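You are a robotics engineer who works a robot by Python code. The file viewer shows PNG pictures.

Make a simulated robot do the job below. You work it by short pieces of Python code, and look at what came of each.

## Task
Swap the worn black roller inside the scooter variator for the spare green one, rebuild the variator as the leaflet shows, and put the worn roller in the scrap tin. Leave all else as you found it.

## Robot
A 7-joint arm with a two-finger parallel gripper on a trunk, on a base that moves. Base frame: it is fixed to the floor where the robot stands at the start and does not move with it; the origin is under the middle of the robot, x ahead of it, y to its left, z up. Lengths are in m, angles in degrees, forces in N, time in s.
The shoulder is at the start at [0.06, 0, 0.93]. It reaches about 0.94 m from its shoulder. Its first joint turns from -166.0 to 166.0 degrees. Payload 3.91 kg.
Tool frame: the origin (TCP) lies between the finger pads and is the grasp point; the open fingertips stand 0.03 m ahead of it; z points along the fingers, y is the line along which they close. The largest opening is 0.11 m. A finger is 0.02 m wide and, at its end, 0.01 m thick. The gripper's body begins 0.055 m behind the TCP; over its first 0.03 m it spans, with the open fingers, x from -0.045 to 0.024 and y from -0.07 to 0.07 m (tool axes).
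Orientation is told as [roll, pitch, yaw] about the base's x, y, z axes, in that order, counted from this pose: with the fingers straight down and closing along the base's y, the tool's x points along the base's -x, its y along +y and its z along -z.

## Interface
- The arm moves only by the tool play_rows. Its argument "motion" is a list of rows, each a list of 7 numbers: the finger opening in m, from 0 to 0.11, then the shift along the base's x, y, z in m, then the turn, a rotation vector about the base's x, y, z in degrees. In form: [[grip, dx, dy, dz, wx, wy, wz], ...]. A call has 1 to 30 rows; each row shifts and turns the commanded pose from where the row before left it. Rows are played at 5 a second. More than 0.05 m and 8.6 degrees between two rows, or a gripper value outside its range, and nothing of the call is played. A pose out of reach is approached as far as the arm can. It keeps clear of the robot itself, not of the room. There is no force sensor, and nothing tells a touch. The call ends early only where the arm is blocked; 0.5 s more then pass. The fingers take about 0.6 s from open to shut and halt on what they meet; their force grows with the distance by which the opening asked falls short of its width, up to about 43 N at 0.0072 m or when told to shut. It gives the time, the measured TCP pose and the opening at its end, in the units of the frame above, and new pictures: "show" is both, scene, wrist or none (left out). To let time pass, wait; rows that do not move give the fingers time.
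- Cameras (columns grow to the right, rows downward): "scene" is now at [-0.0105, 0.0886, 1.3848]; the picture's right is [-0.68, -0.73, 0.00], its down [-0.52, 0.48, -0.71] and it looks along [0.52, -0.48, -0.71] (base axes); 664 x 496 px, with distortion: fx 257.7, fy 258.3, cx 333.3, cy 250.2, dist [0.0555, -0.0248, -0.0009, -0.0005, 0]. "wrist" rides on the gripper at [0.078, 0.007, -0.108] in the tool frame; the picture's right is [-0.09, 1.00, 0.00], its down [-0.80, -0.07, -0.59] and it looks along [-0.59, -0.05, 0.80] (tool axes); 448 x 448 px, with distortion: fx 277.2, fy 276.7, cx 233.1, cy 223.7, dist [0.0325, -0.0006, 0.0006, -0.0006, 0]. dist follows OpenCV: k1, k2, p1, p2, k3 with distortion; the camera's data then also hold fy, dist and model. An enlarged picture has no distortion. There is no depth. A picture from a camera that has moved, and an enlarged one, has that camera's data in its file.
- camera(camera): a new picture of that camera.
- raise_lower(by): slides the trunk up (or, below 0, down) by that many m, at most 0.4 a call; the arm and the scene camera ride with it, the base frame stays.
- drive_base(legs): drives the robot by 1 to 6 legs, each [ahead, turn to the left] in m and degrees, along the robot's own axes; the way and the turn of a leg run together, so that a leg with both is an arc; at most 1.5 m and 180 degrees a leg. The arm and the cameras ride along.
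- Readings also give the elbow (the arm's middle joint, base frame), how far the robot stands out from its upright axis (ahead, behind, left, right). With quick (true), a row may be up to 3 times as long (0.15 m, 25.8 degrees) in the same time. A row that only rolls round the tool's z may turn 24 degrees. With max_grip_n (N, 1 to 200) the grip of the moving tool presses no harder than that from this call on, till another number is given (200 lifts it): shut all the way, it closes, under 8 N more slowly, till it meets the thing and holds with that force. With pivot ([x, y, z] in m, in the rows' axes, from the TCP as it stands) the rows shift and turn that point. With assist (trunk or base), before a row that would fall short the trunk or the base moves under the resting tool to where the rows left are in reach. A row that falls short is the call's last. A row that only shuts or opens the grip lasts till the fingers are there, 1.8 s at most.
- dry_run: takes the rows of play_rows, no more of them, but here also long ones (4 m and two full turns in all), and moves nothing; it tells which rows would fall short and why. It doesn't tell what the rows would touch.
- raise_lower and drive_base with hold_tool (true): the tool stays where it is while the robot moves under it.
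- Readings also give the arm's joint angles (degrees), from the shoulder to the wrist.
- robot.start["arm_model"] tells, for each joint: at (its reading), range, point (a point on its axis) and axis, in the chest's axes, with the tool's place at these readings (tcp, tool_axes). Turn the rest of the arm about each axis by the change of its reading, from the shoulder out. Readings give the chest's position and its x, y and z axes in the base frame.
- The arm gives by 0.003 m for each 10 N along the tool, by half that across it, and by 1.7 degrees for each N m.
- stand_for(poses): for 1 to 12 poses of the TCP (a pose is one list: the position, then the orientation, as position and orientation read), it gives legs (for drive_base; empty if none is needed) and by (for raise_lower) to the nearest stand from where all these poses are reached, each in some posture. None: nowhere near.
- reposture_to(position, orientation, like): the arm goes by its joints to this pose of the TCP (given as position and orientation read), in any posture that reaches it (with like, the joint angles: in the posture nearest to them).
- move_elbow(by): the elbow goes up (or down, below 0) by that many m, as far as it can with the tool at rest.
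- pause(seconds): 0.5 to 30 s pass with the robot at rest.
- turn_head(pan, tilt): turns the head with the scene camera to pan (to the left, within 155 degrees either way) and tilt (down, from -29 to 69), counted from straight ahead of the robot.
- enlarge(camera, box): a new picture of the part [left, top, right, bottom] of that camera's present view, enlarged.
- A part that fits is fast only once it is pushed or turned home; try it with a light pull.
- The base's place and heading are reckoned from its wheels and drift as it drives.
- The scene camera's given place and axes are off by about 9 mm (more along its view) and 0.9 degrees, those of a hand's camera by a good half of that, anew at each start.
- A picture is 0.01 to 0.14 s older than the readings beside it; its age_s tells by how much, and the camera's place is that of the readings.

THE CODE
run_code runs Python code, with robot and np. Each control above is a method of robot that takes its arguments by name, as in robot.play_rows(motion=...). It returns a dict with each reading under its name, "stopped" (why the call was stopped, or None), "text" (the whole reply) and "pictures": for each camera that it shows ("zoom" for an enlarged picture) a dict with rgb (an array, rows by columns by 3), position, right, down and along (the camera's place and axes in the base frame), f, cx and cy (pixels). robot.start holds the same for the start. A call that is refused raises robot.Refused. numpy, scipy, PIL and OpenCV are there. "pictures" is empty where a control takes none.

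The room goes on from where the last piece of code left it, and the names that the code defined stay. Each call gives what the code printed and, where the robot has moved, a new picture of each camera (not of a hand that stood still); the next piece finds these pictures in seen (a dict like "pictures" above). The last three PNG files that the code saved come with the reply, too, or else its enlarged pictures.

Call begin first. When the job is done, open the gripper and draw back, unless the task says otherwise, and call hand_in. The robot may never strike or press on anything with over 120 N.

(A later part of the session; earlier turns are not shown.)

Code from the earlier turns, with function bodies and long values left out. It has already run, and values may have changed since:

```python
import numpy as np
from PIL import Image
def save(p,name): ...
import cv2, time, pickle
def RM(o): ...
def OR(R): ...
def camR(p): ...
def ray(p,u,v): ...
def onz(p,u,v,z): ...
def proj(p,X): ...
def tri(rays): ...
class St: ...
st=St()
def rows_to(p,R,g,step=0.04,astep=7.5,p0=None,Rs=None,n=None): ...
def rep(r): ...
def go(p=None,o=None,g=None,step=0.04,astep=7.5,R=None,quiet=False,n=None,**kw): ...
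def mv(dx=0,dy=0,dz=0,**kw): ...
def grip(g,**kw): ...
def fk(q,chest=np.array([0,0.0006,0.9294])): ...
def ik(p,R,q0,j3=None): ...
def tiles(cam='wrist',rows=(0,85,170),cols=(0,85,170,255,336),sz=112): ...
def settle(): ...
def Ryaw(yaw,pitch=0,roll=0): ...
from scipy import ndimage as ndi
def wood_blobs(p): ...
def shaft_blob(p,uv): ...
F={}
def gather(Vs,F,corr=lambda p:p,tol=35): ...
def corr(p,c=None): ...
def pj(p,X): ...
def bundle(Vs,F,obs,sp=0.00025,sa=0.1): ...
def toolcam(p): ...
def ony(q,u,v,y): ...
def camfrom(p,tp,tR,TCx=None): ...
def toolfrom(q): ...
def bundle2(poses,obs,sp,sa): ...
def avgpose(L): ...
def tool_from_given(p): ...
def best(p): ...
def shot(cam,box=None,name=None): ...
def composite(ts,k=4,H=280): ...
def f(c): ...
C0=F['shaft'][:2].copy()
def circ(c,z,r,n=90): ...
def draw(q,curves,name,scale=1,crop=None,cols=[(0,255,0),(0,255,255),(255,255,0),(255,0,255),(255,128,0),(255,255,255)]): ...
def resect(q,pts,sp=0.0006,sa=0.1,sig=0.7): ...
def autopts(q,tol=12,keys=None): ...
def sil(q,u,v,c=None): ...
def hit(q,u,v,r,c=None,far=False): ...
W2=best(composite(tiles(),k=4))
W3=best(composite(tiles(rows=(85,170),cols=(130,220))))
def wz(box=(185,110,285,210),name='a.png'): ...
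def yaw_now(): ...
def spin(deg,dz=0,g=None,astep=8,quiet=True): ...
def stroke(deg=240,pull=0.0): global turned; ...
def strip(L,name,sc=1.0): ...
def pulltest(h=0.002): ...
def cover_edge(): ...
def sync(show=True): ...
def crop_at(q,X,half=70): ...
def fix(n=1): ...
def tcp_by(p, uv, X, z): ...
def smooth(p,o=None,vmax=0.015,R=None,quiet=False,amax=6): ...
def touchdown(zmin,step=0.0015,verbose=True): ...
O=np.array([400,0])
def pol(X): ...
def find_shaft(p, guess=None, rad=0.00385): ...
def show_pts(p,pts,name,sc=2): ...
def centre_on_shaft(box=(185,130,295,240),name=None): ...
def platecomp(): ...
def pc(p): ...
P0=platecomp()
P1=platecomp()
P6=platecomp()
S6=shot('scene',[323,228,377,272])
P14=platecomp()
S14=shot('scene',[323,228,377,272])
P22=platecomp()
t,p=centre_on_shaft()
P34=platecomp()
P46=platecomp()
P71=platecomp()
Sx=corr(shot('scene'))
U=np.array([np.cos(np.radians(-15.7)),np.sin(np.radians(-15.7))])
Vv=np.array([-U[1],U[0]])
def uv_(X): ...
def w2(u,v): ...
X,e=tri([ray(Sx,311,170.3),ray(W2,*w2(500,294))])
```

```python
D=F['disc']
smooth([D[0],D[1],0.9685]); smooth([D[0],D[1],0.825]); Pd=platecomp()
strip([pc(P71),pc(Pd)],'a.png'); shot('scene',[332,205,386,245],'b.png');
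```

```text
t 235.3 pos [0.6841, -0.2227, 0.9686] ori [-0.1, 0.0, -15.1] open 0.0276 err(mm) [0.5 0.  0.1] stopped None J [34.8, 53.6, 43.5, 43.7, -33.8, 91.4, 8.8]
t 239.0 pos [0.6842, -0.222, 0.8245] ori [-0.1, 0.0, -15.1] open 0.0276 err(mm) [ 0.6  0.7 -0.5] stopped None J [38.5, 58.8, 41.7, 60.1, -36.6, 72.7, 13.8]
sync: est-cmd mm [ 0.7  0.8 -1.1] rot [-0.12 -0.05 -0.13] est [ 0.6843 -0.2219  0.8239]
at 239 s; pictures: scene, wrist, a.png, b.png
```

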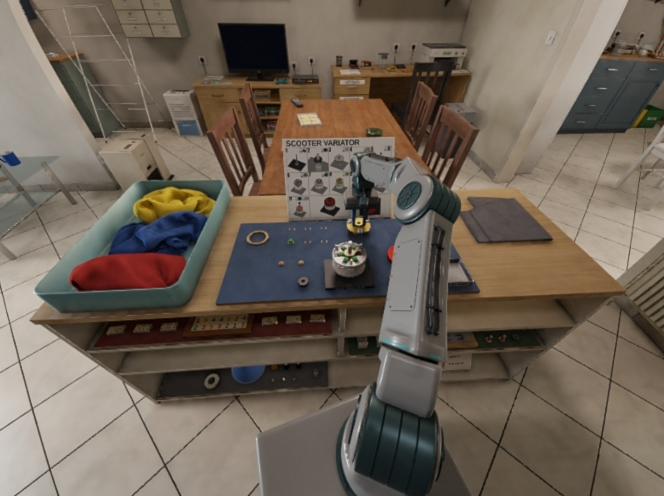

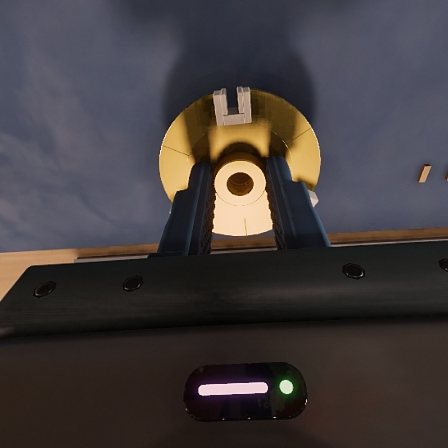

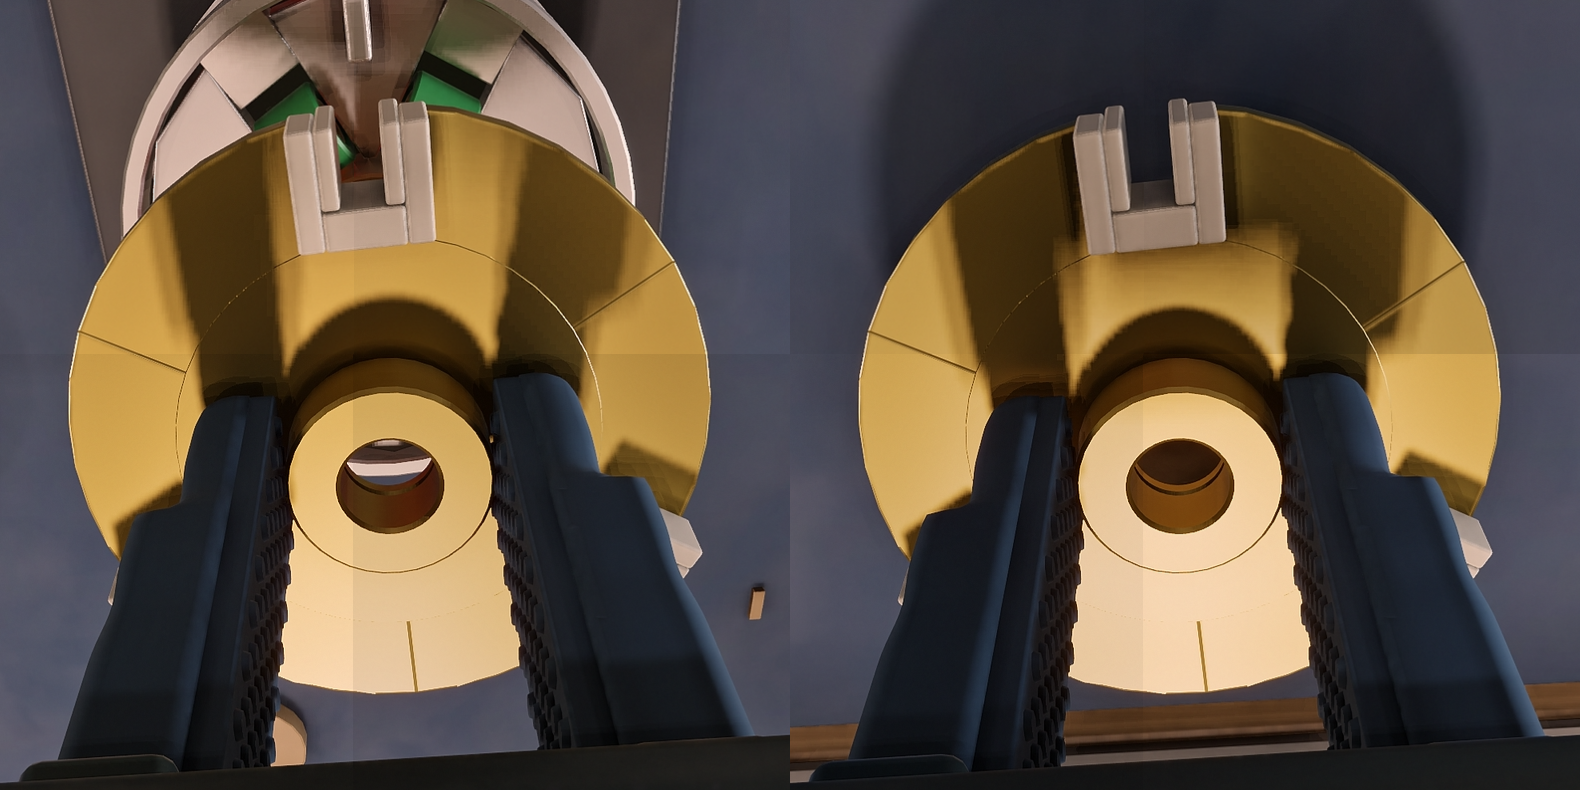

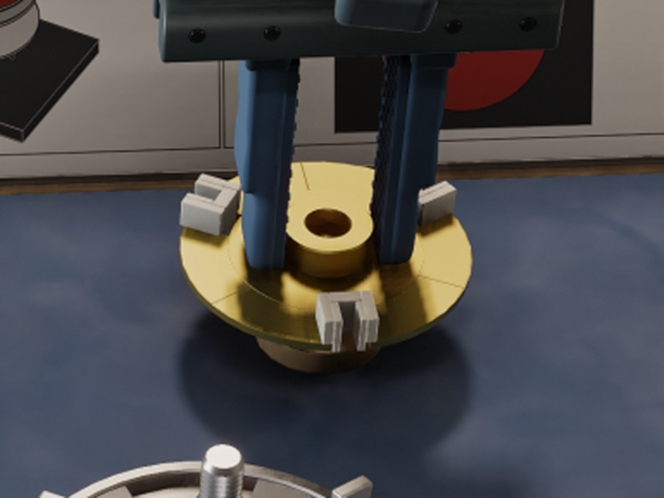

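```python
go([D[0]-0.0005,D[1]-0.0005,0.812],step=0.002)
tp=touchdown(0.799,step=0.0012); print(tp)
assert tp is not None
Pr0=platecomp()
mv(dz=0.0008,quiet=True); grip(0.034); tp,_=sync(); PLP=tp.copy(); PLcmd=st.p.copy(); Pr1=platecomp()
strip([pc(Pr0),pc(Pr1)],'a.png')
mv(dz=0.025,step=0.005); shot('scene',[332,205,386,245],'b.png');
```

```text
t 241.1 pos [0.6824, -0.2236, 0.8123] ori [-0.1, 0.0, -15.1] open 0.0276 err(mm) [-0.7 -0.4  0.3] stopped None J [38.7, 59.3, 41.2, 61.1, -36.8, 71.2, 14.0]
cmd 0.8108 est 0.8098 d [ 0.79 -0.4  -1.87] open 0.0276
cmd 0.8096 est 0.8084 d [-1.16  0.62 -1.39] open 0.0276
cmd 0.8084 est 0.8081 d [ 1.99 -0.25 -0.33] open 0.0276
cmd 0.8072 est 0.8058 d [-0.65  0.98 -2.27] open 0.0276
cmd 0.8060 est 0.8044 d [-0.6  -1.31 -1.43] open 0.0276
cmd 0.8048 est 0.8041 d [ 0.12  0.   -0.29] open 0.0276
cmd 0.8036 est 0.8040 d [ 0.01 -0.01 -0.09] open 0.0276
[ 0.6833 -0.2239  0.804 ]
sync: est-cmd mm [ 0.2 -0.7  0.4] rot [-0.14 -0.06 -0.16] est [ 0.6833 -0.2239  0.804 ]
t 249.9 pos [0.6837, -0.2237, 0.804] ori [-0.1, 0.0, -15.1] open 0.0344 err(mm) [ 0.6 -0.5 -0.4] stopped None J [38.5, 59.9, 40.8, 61.4, -36.9, 70.3, 14.2]
sync: est-cmd mm [ 0.3 -0.9 -0.7] rot [-0.1  -0.04 -0.21] est [ 0.6834 -0.2241  0.8037]
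sync: est-cmd mm [ 0.3 -0.9 -0.7] rot [-0.1  -0.04 -0.21] est [ 0.6834 -0.2241  0.8037]
t 252.2 pos [0.6828, -0.2253, 0.8289] ori [-0.1, -0.1, -15.2] open 0.0344 err(mm) [-0.3 -2.1 -0.5] stopped None J [38.4, 58.2, 41.1, 60.1, -35.8, 72.8, 13.4]
at 252 s; pictures: scene, wrist, a.png, b.png
```

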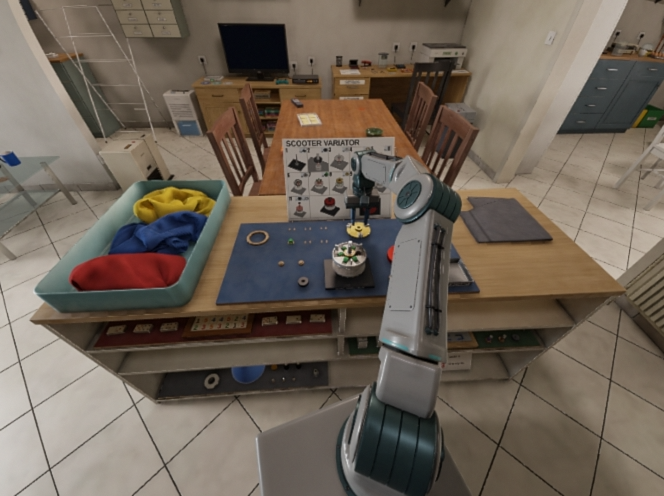

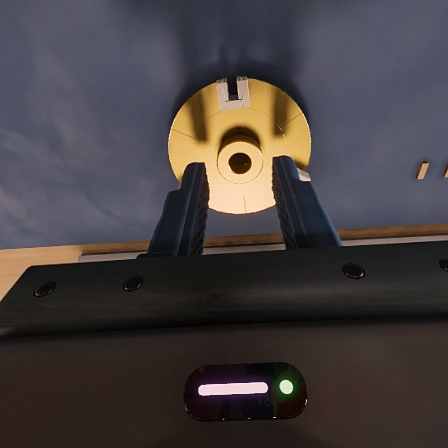

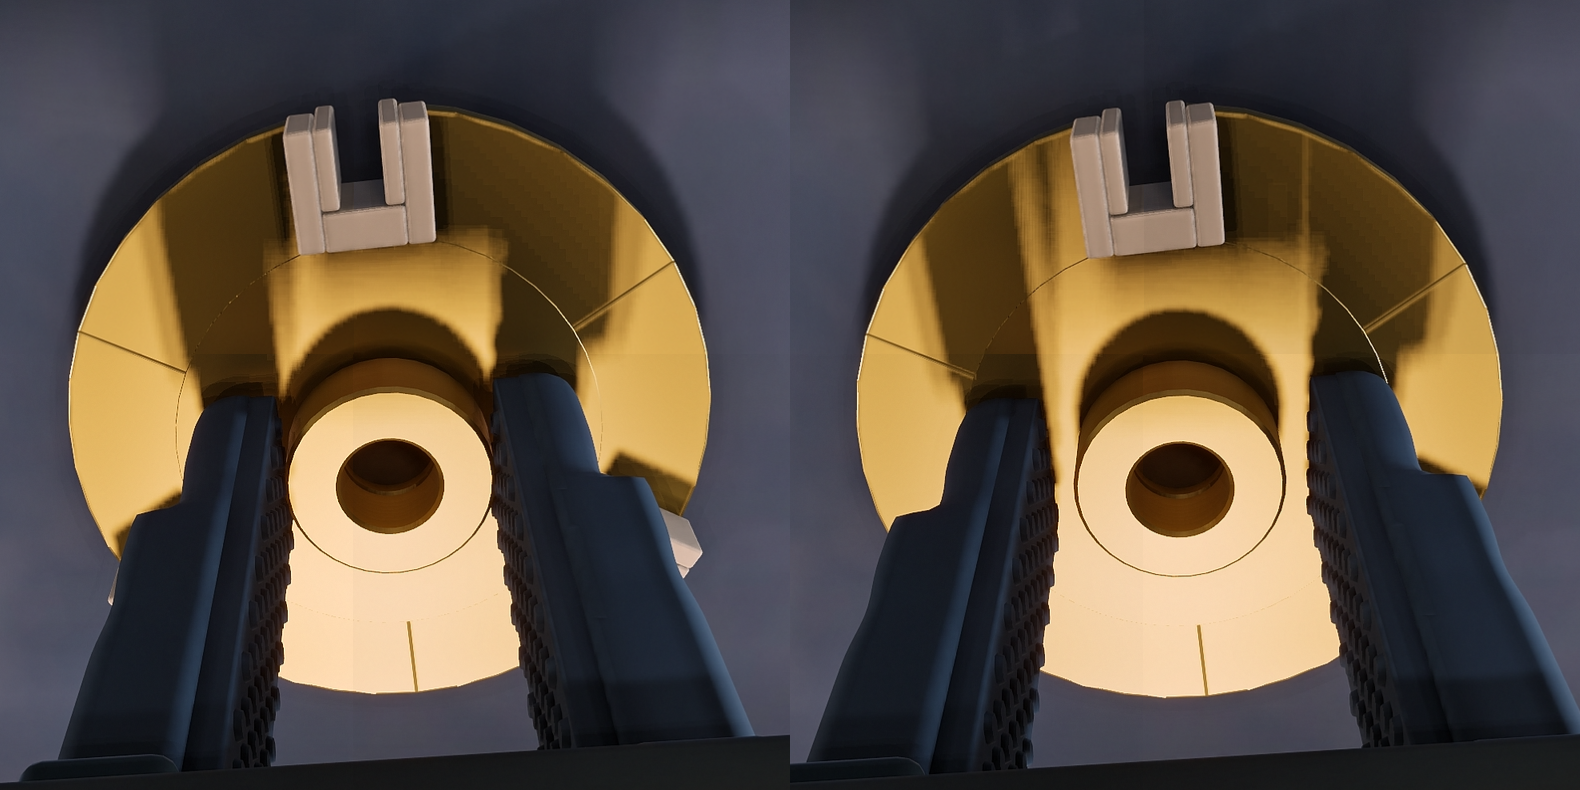

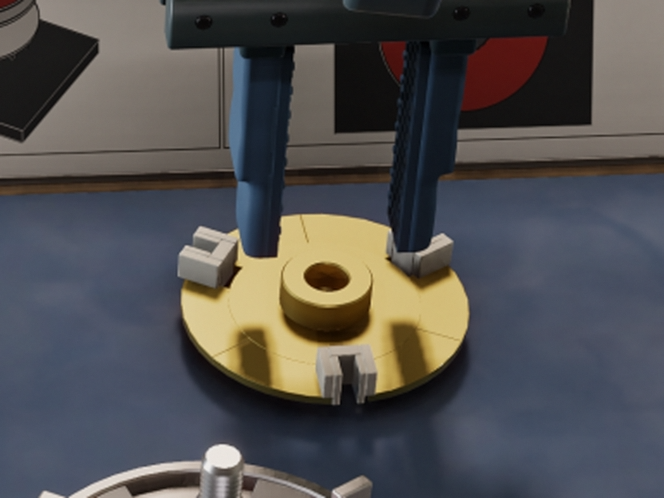

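```python
go([D[0],D[1],0.96],step=0.03); go([C0[0]+0.01,C0[1]-0.003,0.95],g=0.11,step=0.03); sync()
B1=best(composite(tiles(rows=(0,85,170),cols=(85,170,255)))); Image.fromarray(B1['rgb'][0:900,400:1450]).save('a.png')
go([C0[0],C0[1]-0.005,0.945],[0,0,75]); sync()
B2=best(composite(tiles(rows=(0,85,170),cols=(85,170,255)))); Image.fromarray(B2['rgb'][0:900,400:1450]).save('b.png')
shot('scene',[326,236,374,272],'c.png');
```

```text
t 253.7 pos [0.6824, -0.2225, 0.96] ori [0.0, -0.1, -15.2] open 0.0344 err(mm) [-1.2  0.2  0. ] stopped None J [35.6, 53.1, 43.2, 46.3, -33.2, 89.4, 9.2]
t 255.5 pos [0.5069, -0.1115, 0.9488] ori [-0.1, 0.0, -15.2] open 0.1099 err(mm) [-0.6 -0.3 -1.2] stopped None J [57.4, 22.3, 54.8, 103.6, -20.3, 64.4, 19.5]
sync: est-cmd mm [-1.1  0.1 -1.1] rot [-0.03  0.04 -0.2 ] est [ 0.5064 -0.111   0.9489]
t 258.7 pos [0.4976, -0.1144, 0.9459] ori [-0.1, 0.0, 75.3] open 0.1099 err(mm) [ 0.1 -1.2  0.9] stopped None J [70.8, 33.9, 77.1, 105.5, -35.4, 69.9, -57.9]
sync: est-cmd mm [ 0.6 -0.6  0.3] rot [ 0.11 -0.1   0.04] est [ 0.498  -0.1137  0.9453]
at 259 s; pictures: scene, wrist, a.png, b.png, c.png
```

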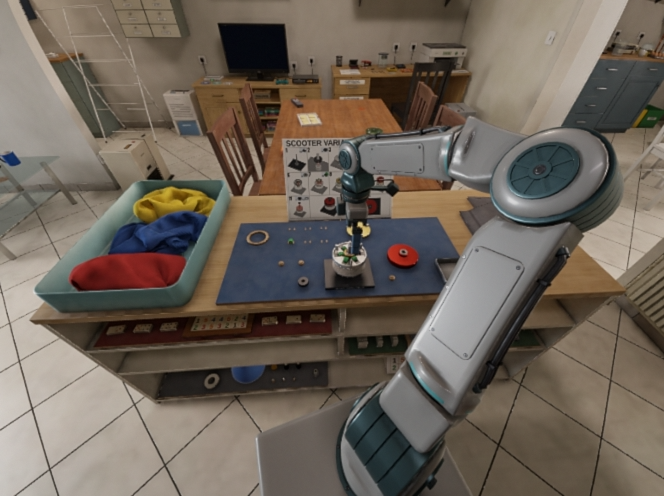

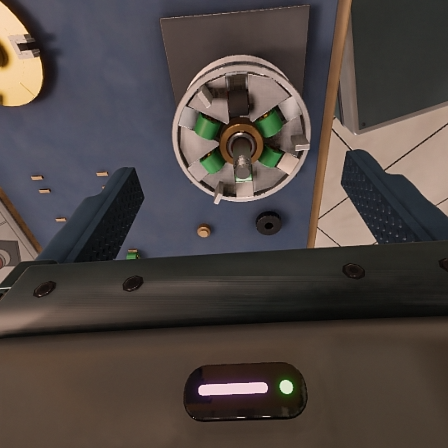

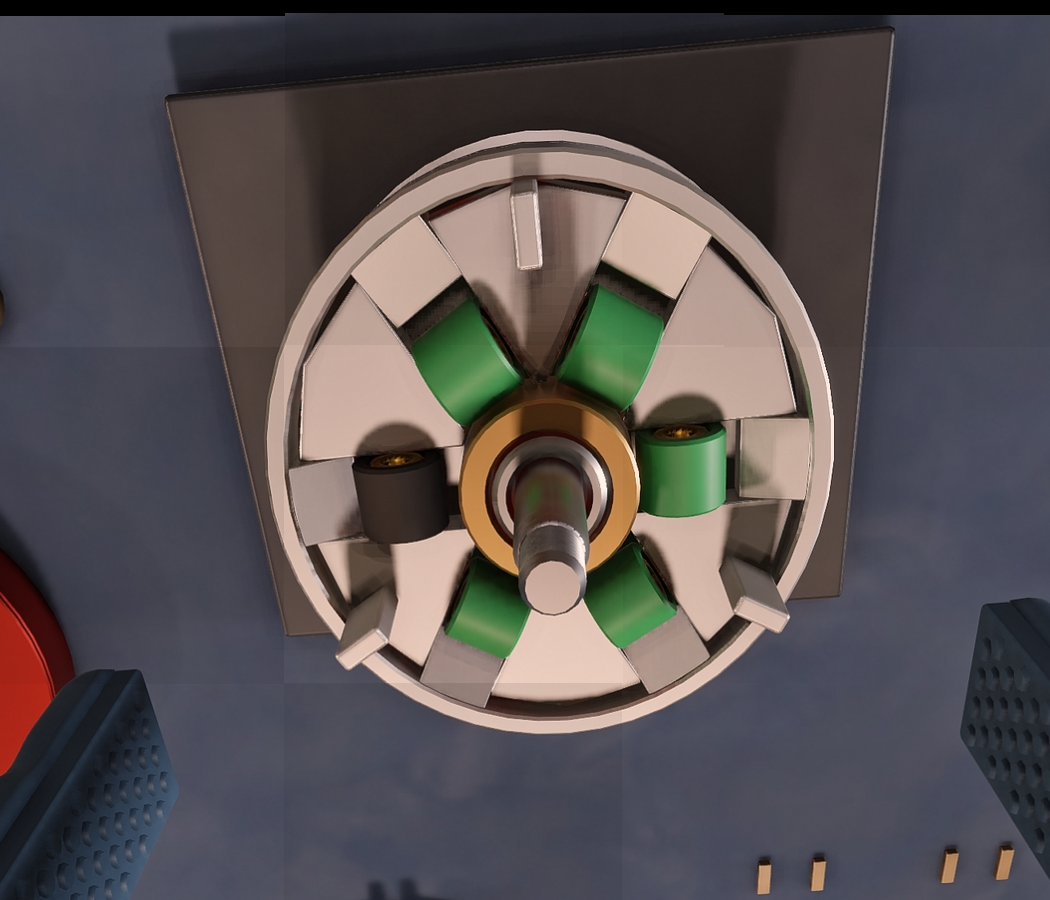

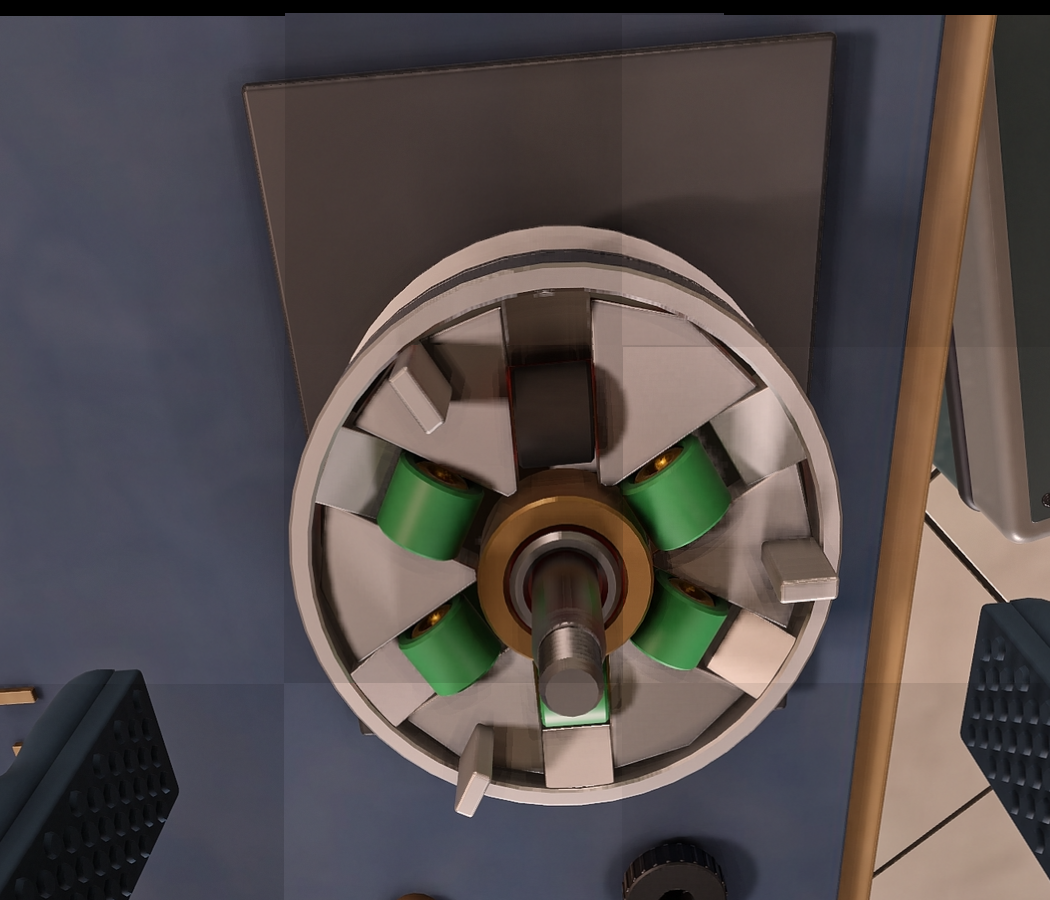

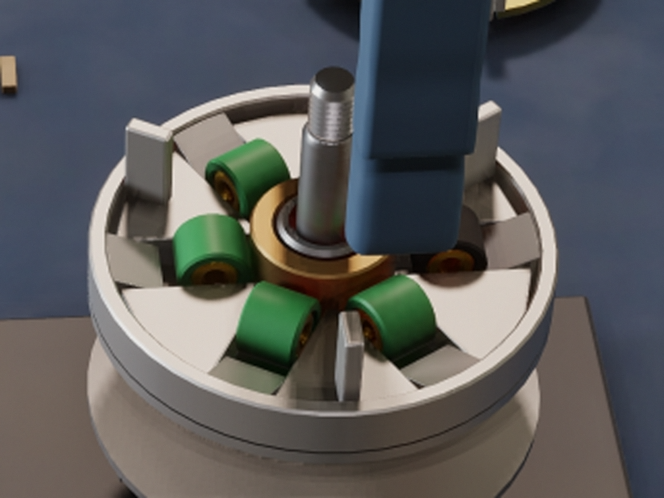

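```python
B1=resect(B1,autopts(B1,20)+[(F['shaft'],O+[552,587])])
B2=resect(B2,autopts(B2,20)+[(F['shaft'],O+[573,687])])
AR=np.radians(-104.7); ER=np.array([np.cos(AR),np.sin(AR),0]); ET=np.array([-np.sin(AR),np.cos(AR),0]); C3=np.r_[C0,0]
def loc(X): return np.array([(X-C3)@ER*1000,(X-C3)@ET*1000,X[2]*1000]).round(2)
def wor(r,t,z): return C3+ER*r/1000+ET*t/1000+np.array([0,0,z/1000])
for n,(a,b) in dict(wedge_out_near=((301,459),(592,301)),wedge_corner=((356,284),(756,385)),wedge_c2=((304,364),(688,318)),rib3_out=((340,661),(396,373)),rib3_in=((383,635),(437,429)),rib1_in=((531,268),(781,593)),rib1_out=((523,192),(836,589)),rib2_out=((785,625),(463,815)),ramp_in=((741,498),(542,731)),ramp_in2=((741,420),(609,727))).items():
    X,e=tri([ray(B1,*(O+a)),ray(B2,*(O+b))]); print(n,loc(X),pol(X),np.round(np.array(e)*1000,2))
def ortho(q,z,half=52,ppm=8):
    g=(np.arange(2*half*ppm)+.5)/ppm-half; T,R_=np.meshgrid(g,g[::-1])
    X=C3+R_[...,None]*ER/1000-T[...,None]*ET/1000+np.array([0,0,z/1000]); uv=pj(q,X.reshape(-1,3)).reshape(len(g),len(g),2).astype(np.float32)
    im=cv2.remap(q['rgb'].astype(np.uint8),uv[...,0],uv[...,1],cv2.INTER_CUBIC)
    for k in range(-50,51,10):
        i=int((k+half)*ppm); im[i,::4]=(0,255,255); im[::4,i]=(0,255,255)
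    return im
Image.fromarray(np.hstack([ortho(B1,852),ortho(B2,852)])).save('a.png')
```

```text
resect [0.34 0.04 0.08] [-0.01 -0.03 -0.02] res 0.21
resect [ 0.85  0.91 -0.08] [0.04 0.11 0.08] res 16.729999999999997
wedge_out_near [ 42.96  -7.69 854.44] r 43.65 a -114.85 z 0.8544 [0.32 0.32]
wedge_corner [ 28.12 -34.03 854.98] r 44.15 a -155.13 z 0.8550 [0.18 0.18]
wedge_c2 [ 39.12 -22.92 854.41] r 45.34 a -135.07 z 0.8544 [0.26 0.26]
rib3_out [ 39.24  22.57 873.52] r 45.27 a -74.79 z 0.8735 [0.5 0.5]
rib3_in [ 30.75  17.78 874.19] r 35.53 a -74.66 z 0.8742 [0.17 0.17]
rib1_in [ -0.5  -36.22 873.73] r 36.23 a 164.52 z 0.8737 [0.25 0.25]
rib1_out [ -0.38 -45.5  873.97] r 45.50 a 164.83 z 0.8740 [0.46 0.46]
rib2_out [-39.72  22.6  874.08] r 45.70 a 45.67 z 0.8741 [0.28 0.28]
ramp_in [-34.86   6.83 852.63] r 35.52 a 64.21 z 0.8526 [0.17 0.17]
ramp_in2 [-34.49  -6.9  853.66] r 35.17 a 86.62 z 0.8537 [0.3 0.3]
at 259 s; pictures: a.png
```

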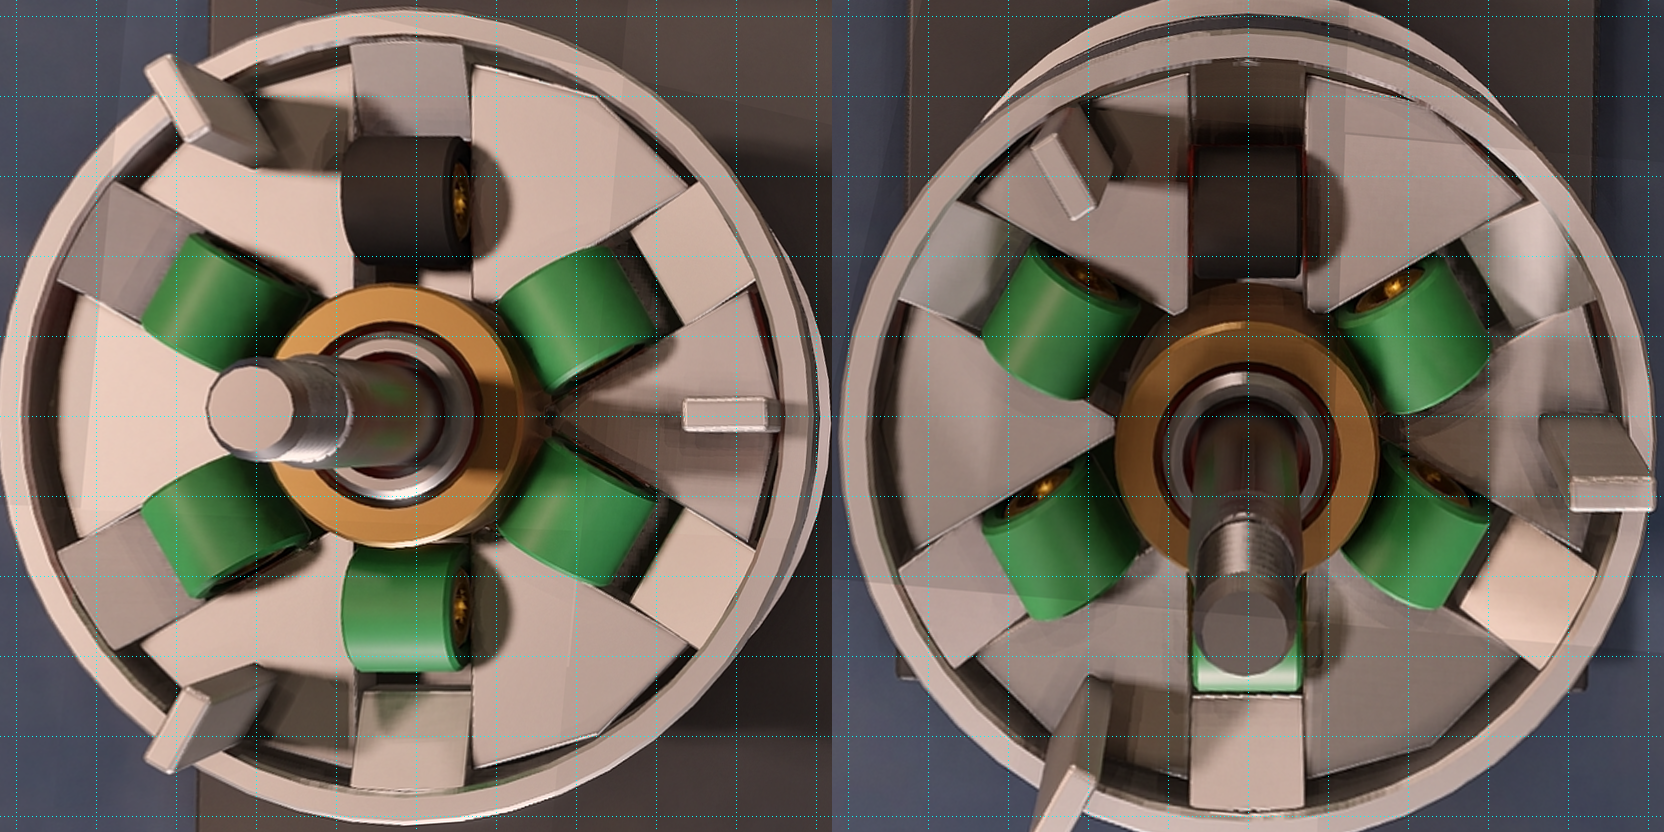

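```python
q=toolcam(W3)
def onx(q,u,v,x):
    o,d=ray(q,u,v); return o+d*(x-o[0])/d[0]
for uv in [(315,248),(288,247),(262,249),(244,260),(232,285),(224,320),(220,352),(175,366),(160,410),(150,450)]:
    print(uv,(onx(q,uv[0]+520,uv[1]+400,0.010)*1000).round(1),(onx(q,uv[0]+520,uv[1]+400,0.007)*1000).round(1))
go([C0[0],C0[1]-0.005,0.955],[0,0,-15])
go([0.478,-0.118,0.925],[0,-30,-15],step=0.01); sync()
B3=best(composite(tiles(rows=(0,85,170),cols=(85,170,255)))); Image.fromarray(B3['rgb'][0:900,400:1450]).save('a.png')
go([C0[0]-0.005,C0[1],0.96],[0,0,-15],step=0.01)
```

```text
(315, 248) [ 10.  -15.5  28.7] [  7.  -16.4  35.3]
(288, 247) [ 10.  -19.2  29.7] [  7.  -20.2  36.3]
(262, 249) [ 10.  -22.7  29.7] [  7.  -23.9  36.4]
(244, 260) [ 10.  -24.8  26.7] [  7.  -26.1  33.2]
(232, 285) [ 10.  -25.4  19.6] [  7.  -26.8  25.8]
(224, 320) [ 10.  -25.2  10.4] [  7.  -26.6  16.2]
(220, 352) [ 10.  -24.6   2.8] [  7.  -25.9   8.1]
(175, 366) [ 10.  -29.4   0.3] [  7.  -31.    5.6]
(160, 410) [ 10.  -29.5  -8.7] [  7.  -31.   -3.9]
(150, 450) [ 10.  -29.2 -16.1] [  7.  -30.7 -11.7]
t 262.1 pos [0.4982, -0.1137, 0.9555] ori [-0.1, 0.1, -14.8] open 0.1099 err(mm) [ 0.7 -0.5  0.5] stopped None J [59.4, 20.9, 55.7, 104.4, -19.1, 64.7, 17.7]
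t 263.4 pos [0.4779, -0.1185, 0.9237] ori [0.0, -30.1, -15.0] open 0.1099 err(mm) [-0.1 -0.5 -1.3] stopped None J [75.5, 2.7, 60.5, 130.9, -6.7, 17.7, 5.2]
sync: est-cmd mm [-0.2 -0.6 -0.4] rot [ 0.12 -0.04  0.01] est [ 0.4778 -0.1186  0.9246]
t 265.1 pos [0.4933, -0.1083, 0.9574] ori [0.0, -0.1, -15.0] open 0.1099 err(mm) [ 0.8 -0.1 -2.6] stopped None J [60.7, 19.8, 57.2, 105.5, -18.5, 64.4, 18.0]
at 265 s; pictures: scene, wrist, a.png
```

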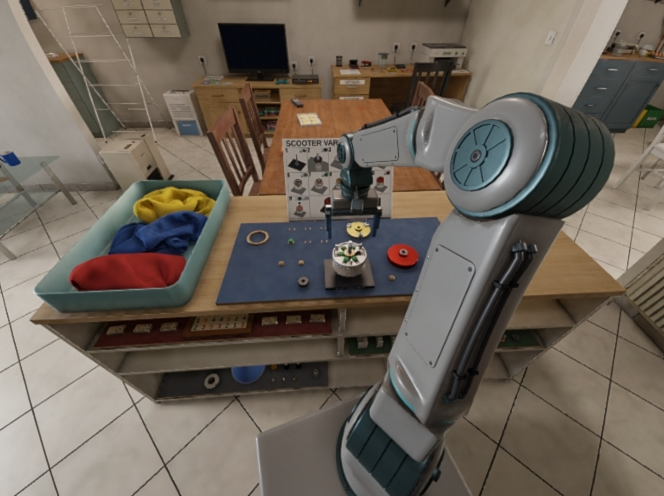

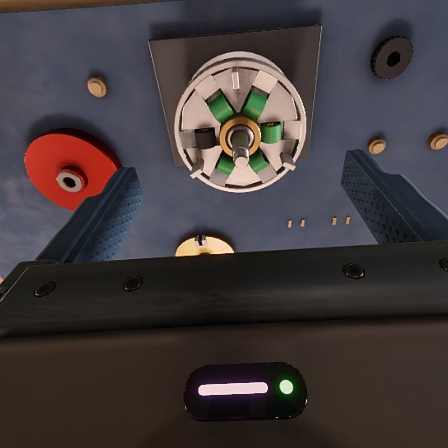

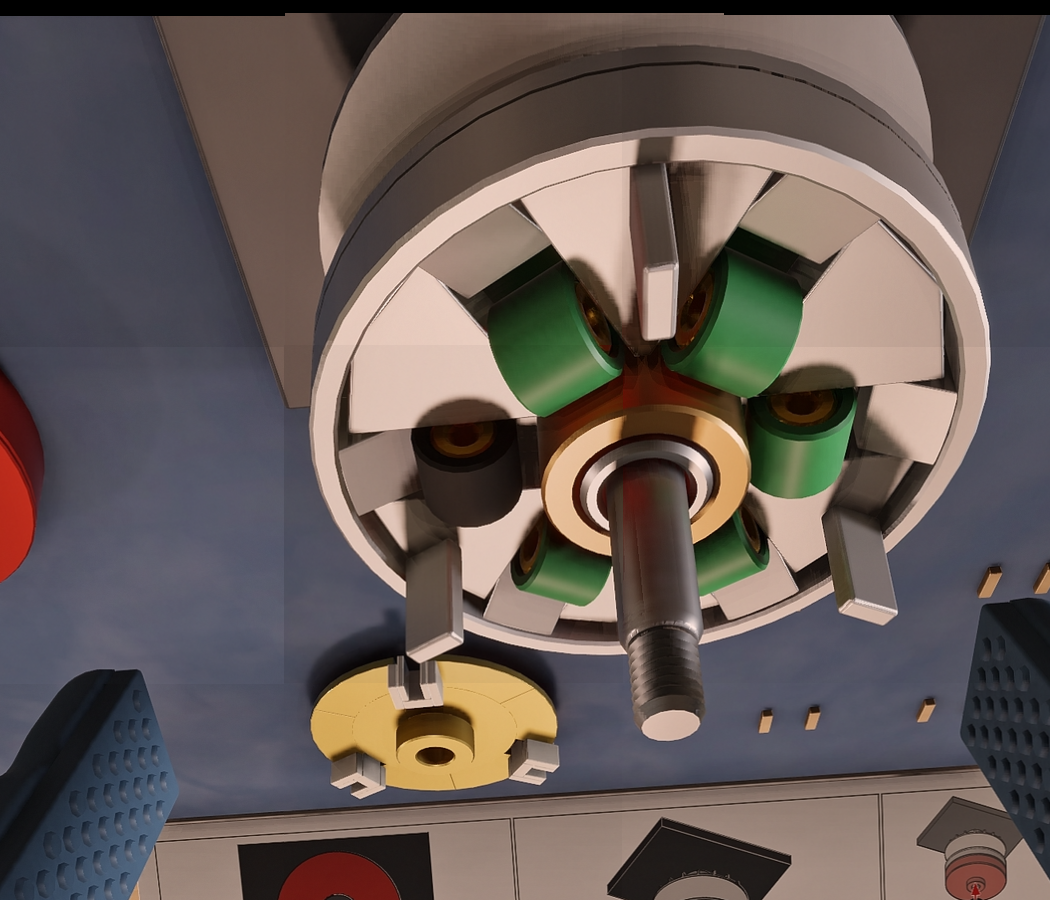

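```python
B3=resect(B3,autopts(B3,20)+[(F['shaft'],O+[670.5,725])])
def ont(q,u,v,t):
    o,d=ray(q,u,v); s=(t/1000-(o-C3)@ET)/(d@ET); return loc(o+s*d)
for n,uv in dict(blk_c=(463,433),blk_top=(466,472),blk_L=(414,440),blk_R=(516,425),grn_c=(802,402),grn_top=(800,440),grnL=(751,410),grnR=(854,395)).items(): print(n,ont(B3,*(O+uv),-6.5))
for n,uv in dict(hubL=(541,490),hubR=(751,465),slvL=(580,495),slvR=(713,480)).items(): print(n,np.round(sil(B3,*(O+uv)),4))
print('hub top',hit(B3,*(O+[645,404]),0.016),'sleeve',hit(B3,*(O+[648,442]),0.010))
def roller(r,t,z,R_=8,L=13,n=36):
    a=np.linspace(0,2*np.pi,n); return np.array([wor(r+R_*np.cos(x),t+s*L/2,z+R_*np.sin(x)) for s in(-1,1) for x in a])
def rib(ang=30,w=3.8):
    e=np.array([np.cos(np.radians(ang)),np.sin(np.radians(ang))]); nn=np.array([-e[1],e[0]]); P=[]
    for r in (35.8,45.7):
        for s in(-1,1):
            c=e*r+nn*s*w/2; P+=[wor(c[0],c[1],z) for z in np.linspace(854.5,874,10)]
    return np.array(P)
cs=[roller(26.5,0,854),rib(),circ(C0,0.862,0.016,50),roller(-24.3,0,854)]
ims=[draw(q,cs,None,1.6,crop_at(q,wor(12,3,860),200)) for q in (B1,B2,B3)]
Image.fromarray(np.hstack(ims)).save('a.png')
```

```text
resect [ 0.1  -0.35  0.07] [-0.04 -0.09  0.04] res 0.42
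blk_c [ 26.66  -6.5  854.13]
blk_top [ 26.37  -6.5  861.68]
blk_L [ 34.06  -6.5  854.6 ]
blk_R [ 18.67  -6.5  853.53]
grn_c [-23.56  -6.5  854.26]
grn_top [-22.29  -6.5  861.42]
grnL [-16.03  -6.5  854.88]
grnR [-31.18  -6.5  853.85]
hubL [0.0157 0.8607]
hubR [0.0158 0.8623]
slvL [0.0099 0.8618]
slvR [0.0101 0.8629]
hub top [ 0.4819 -0.1044  0.8616] sleeve [ 0.4879 -0.1054  0.8626]
at 265 s; pictures: a.png
```

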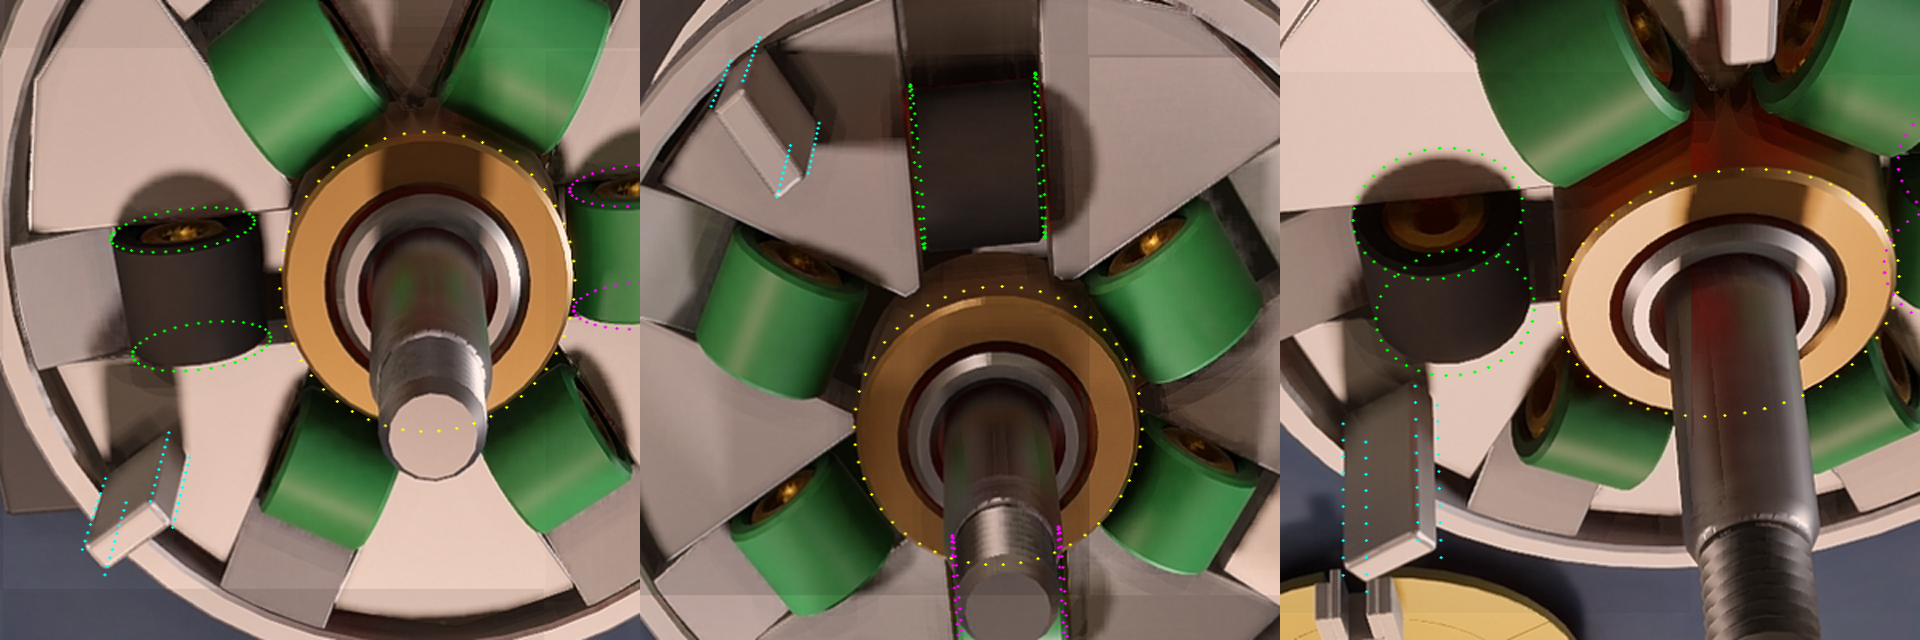

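```python
YR=75.3
go([C0[0],C0[1]-0.02,0.955],[0,0,YR],g=0.0148)
go(wor(29.5,-1.1,912),step=0.008); tp,tR=sync(); print('est loc',loc(tp),st.r['opening'])
cs=[roller(26.4,0,853.9,7.8),rib(),circ(C0,0.8616,0.0158,50)]
p=wz((185,105,285,205),None); draw(p,cs,'a.png',2.5)
shot('scene',[326,230,374,266],'c.png');
```

```text
t 268.2 pos [0.4977, -0.1285, 0.9538] ori [0.0, -0.3, 75.2] open 0.0202 err(mm) [ 0.2 -0.3 -1.2] stopped None J [72.3, 34.3, 77.7, 103.9, -35.2, 71.5, -59.9]
t 269.9 pos [0.4898, -0.136, 0.9108] ori [0.0, -0.3, 75.2] open 0.0153 err(mm) [ 0.9  0.4 -1.2] stopped None J [72.4, 36.1, 74.5, 108.7, -38.1, 65.8, -58.9]
sync: est-cmd mm [ 0.7  0.1 -0.8] rot [ 0.28 -0.02 -0.01] est [ 0.4896 -0.1363  0.9112]
est loc [ 29.21  -0.46 911.22] 0.0153
at 270 s; pictures: scene, wrist, a.png, c.png
```

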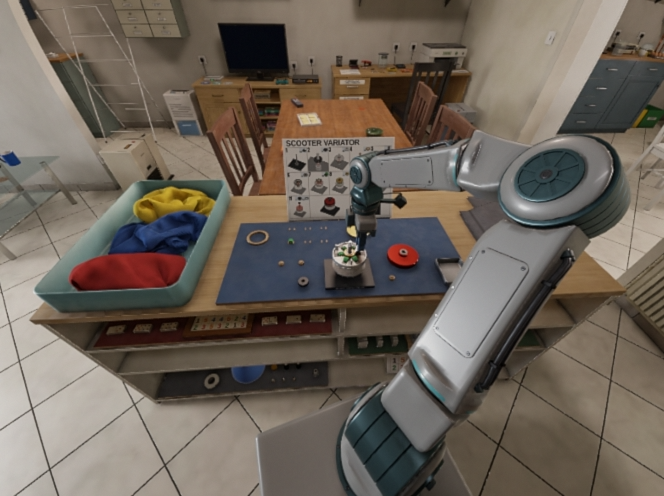

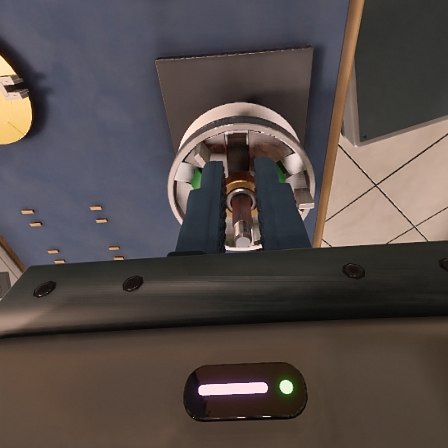

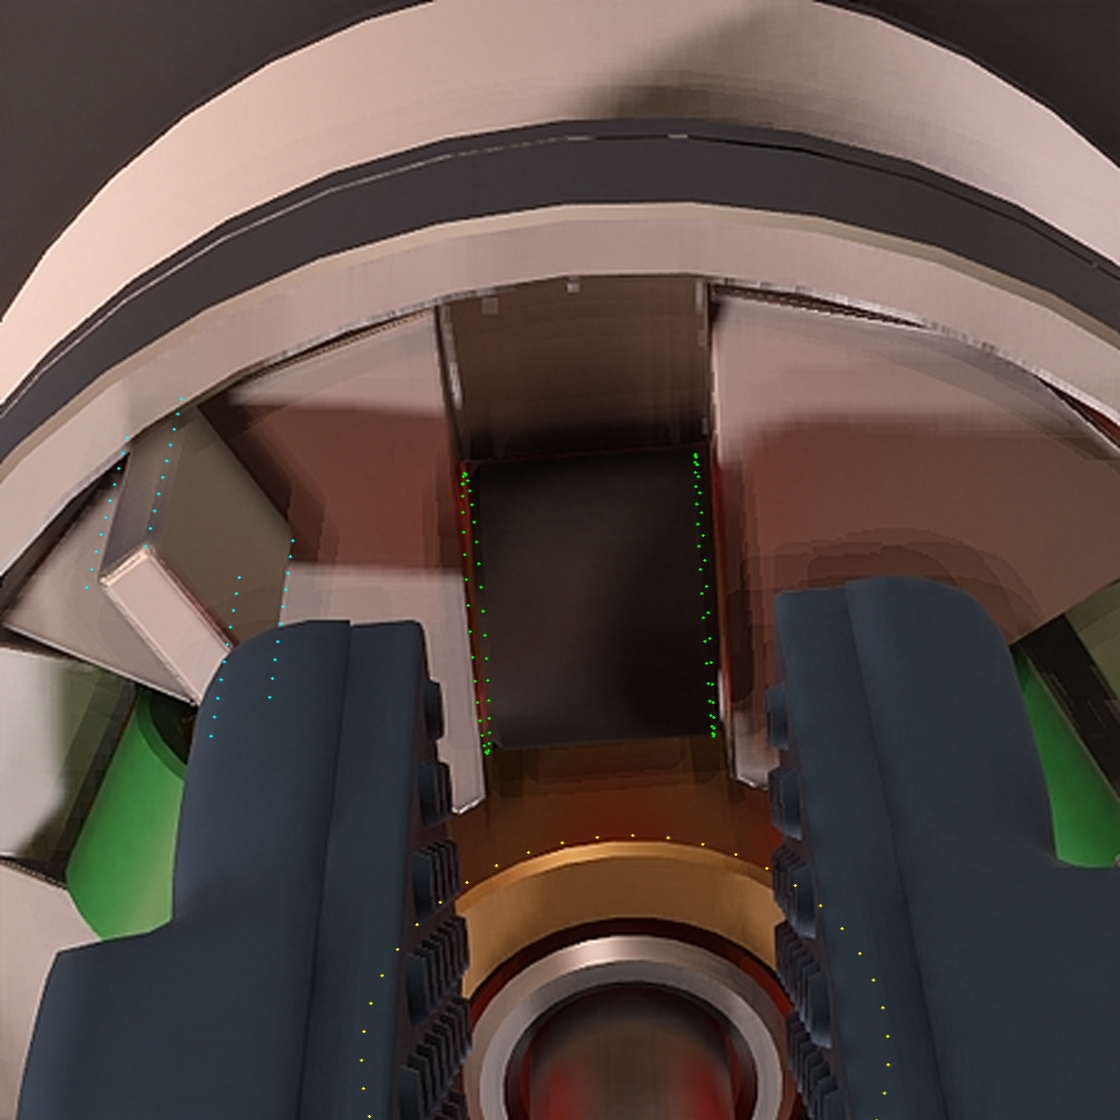

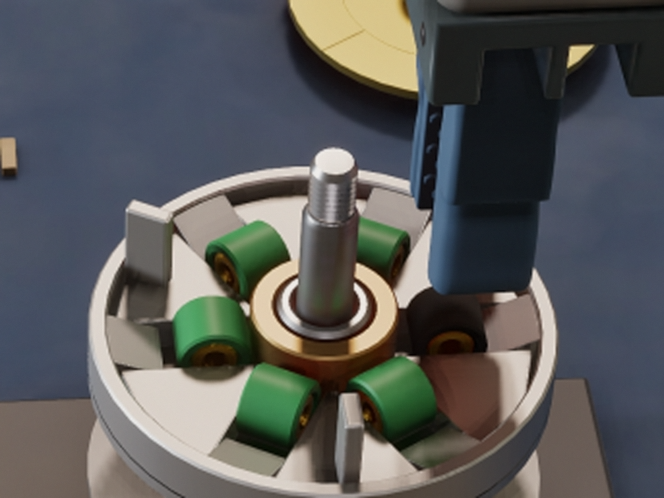

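```python
def pocket_off(p,show=False):
    ts=np.arange(-12,12,0.05); rs=np.arange(37,42.1,0.5)
    X=np.array([[wor(r,t,854.5) for t in ts] for r in rs]); uv=pj(p,X.reshape(-1,3))
    im=p['rgb'].astype(np.float32)
    prof=np.stack([ndi.map_coordinates(im[...,c],uv.T[::-1],order=1).reshape(len(rs),-1).mean(0) for c in range(3)],1)
    g=np.linalg.norm(ndi.gaussian_filter1d(prof,2.5,axis=0,order=1),axis=1)
    a=ts[np.argmax(g*(ts>5)*(ts<10))]; b=ts[np.argmax(g*(ts<-5)*(ts>-10))]
    return a,b
def look_pocket(name='a.png',box=(185,115,285,215)):
    tp,tR=sync(False); p=wz(box,None); a,b=pocket_off(p); L=loc(p['bp']); t=L[1]-(a+b)/2
    print('cmd',loc(st.p),'est',loc(tp),'edges %.2f %.2f'%(a,b),'=> TCP t %.2f'%t,'open',st.r['opening'])
    q=camfrom(p,wor(L[0],t,L[2]),p['bR']); im=draw(q,cs,name,2)
    return t,im,tp
t,im,tp=look_pocket()
TT=-1.35
st.p=st.p+ET*(t-loc(st.p)[1])/1000
go(wor(29.5,TT,904),step=0.003,quiet=True); t,im1,tp=look_pocket(None)
st.p=st.p+ET*(t-loc(st.p)[1])/1000
go(wor(29.5,TT,900),step=0.002,quiet=True); t,im2,tp=look_pocket(None)
Image.fromarray(np.hstack([im1,im2])).save('a.png')
```

```text
cmd [ 29.5  -1.1 912. ] est [ 29.21  -0.45 911.22] edges 7.00 -7.65 => TCP t -0.35 open 0.0153
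cmd [ 29.5   -1.35 904.  ] est [ 29.51  -2.15 902.11] edges 6.45 -8.10 => TCP t -1.06 open 0.0153
cmd [ 29.5   -1.35 900.  ] est [ 31.88  -0.41 901.49] edges 7.35 -7.00 => TCP t -0.91 open 0.0154
at 274 s; pictures: scene, wrist, a.png
```

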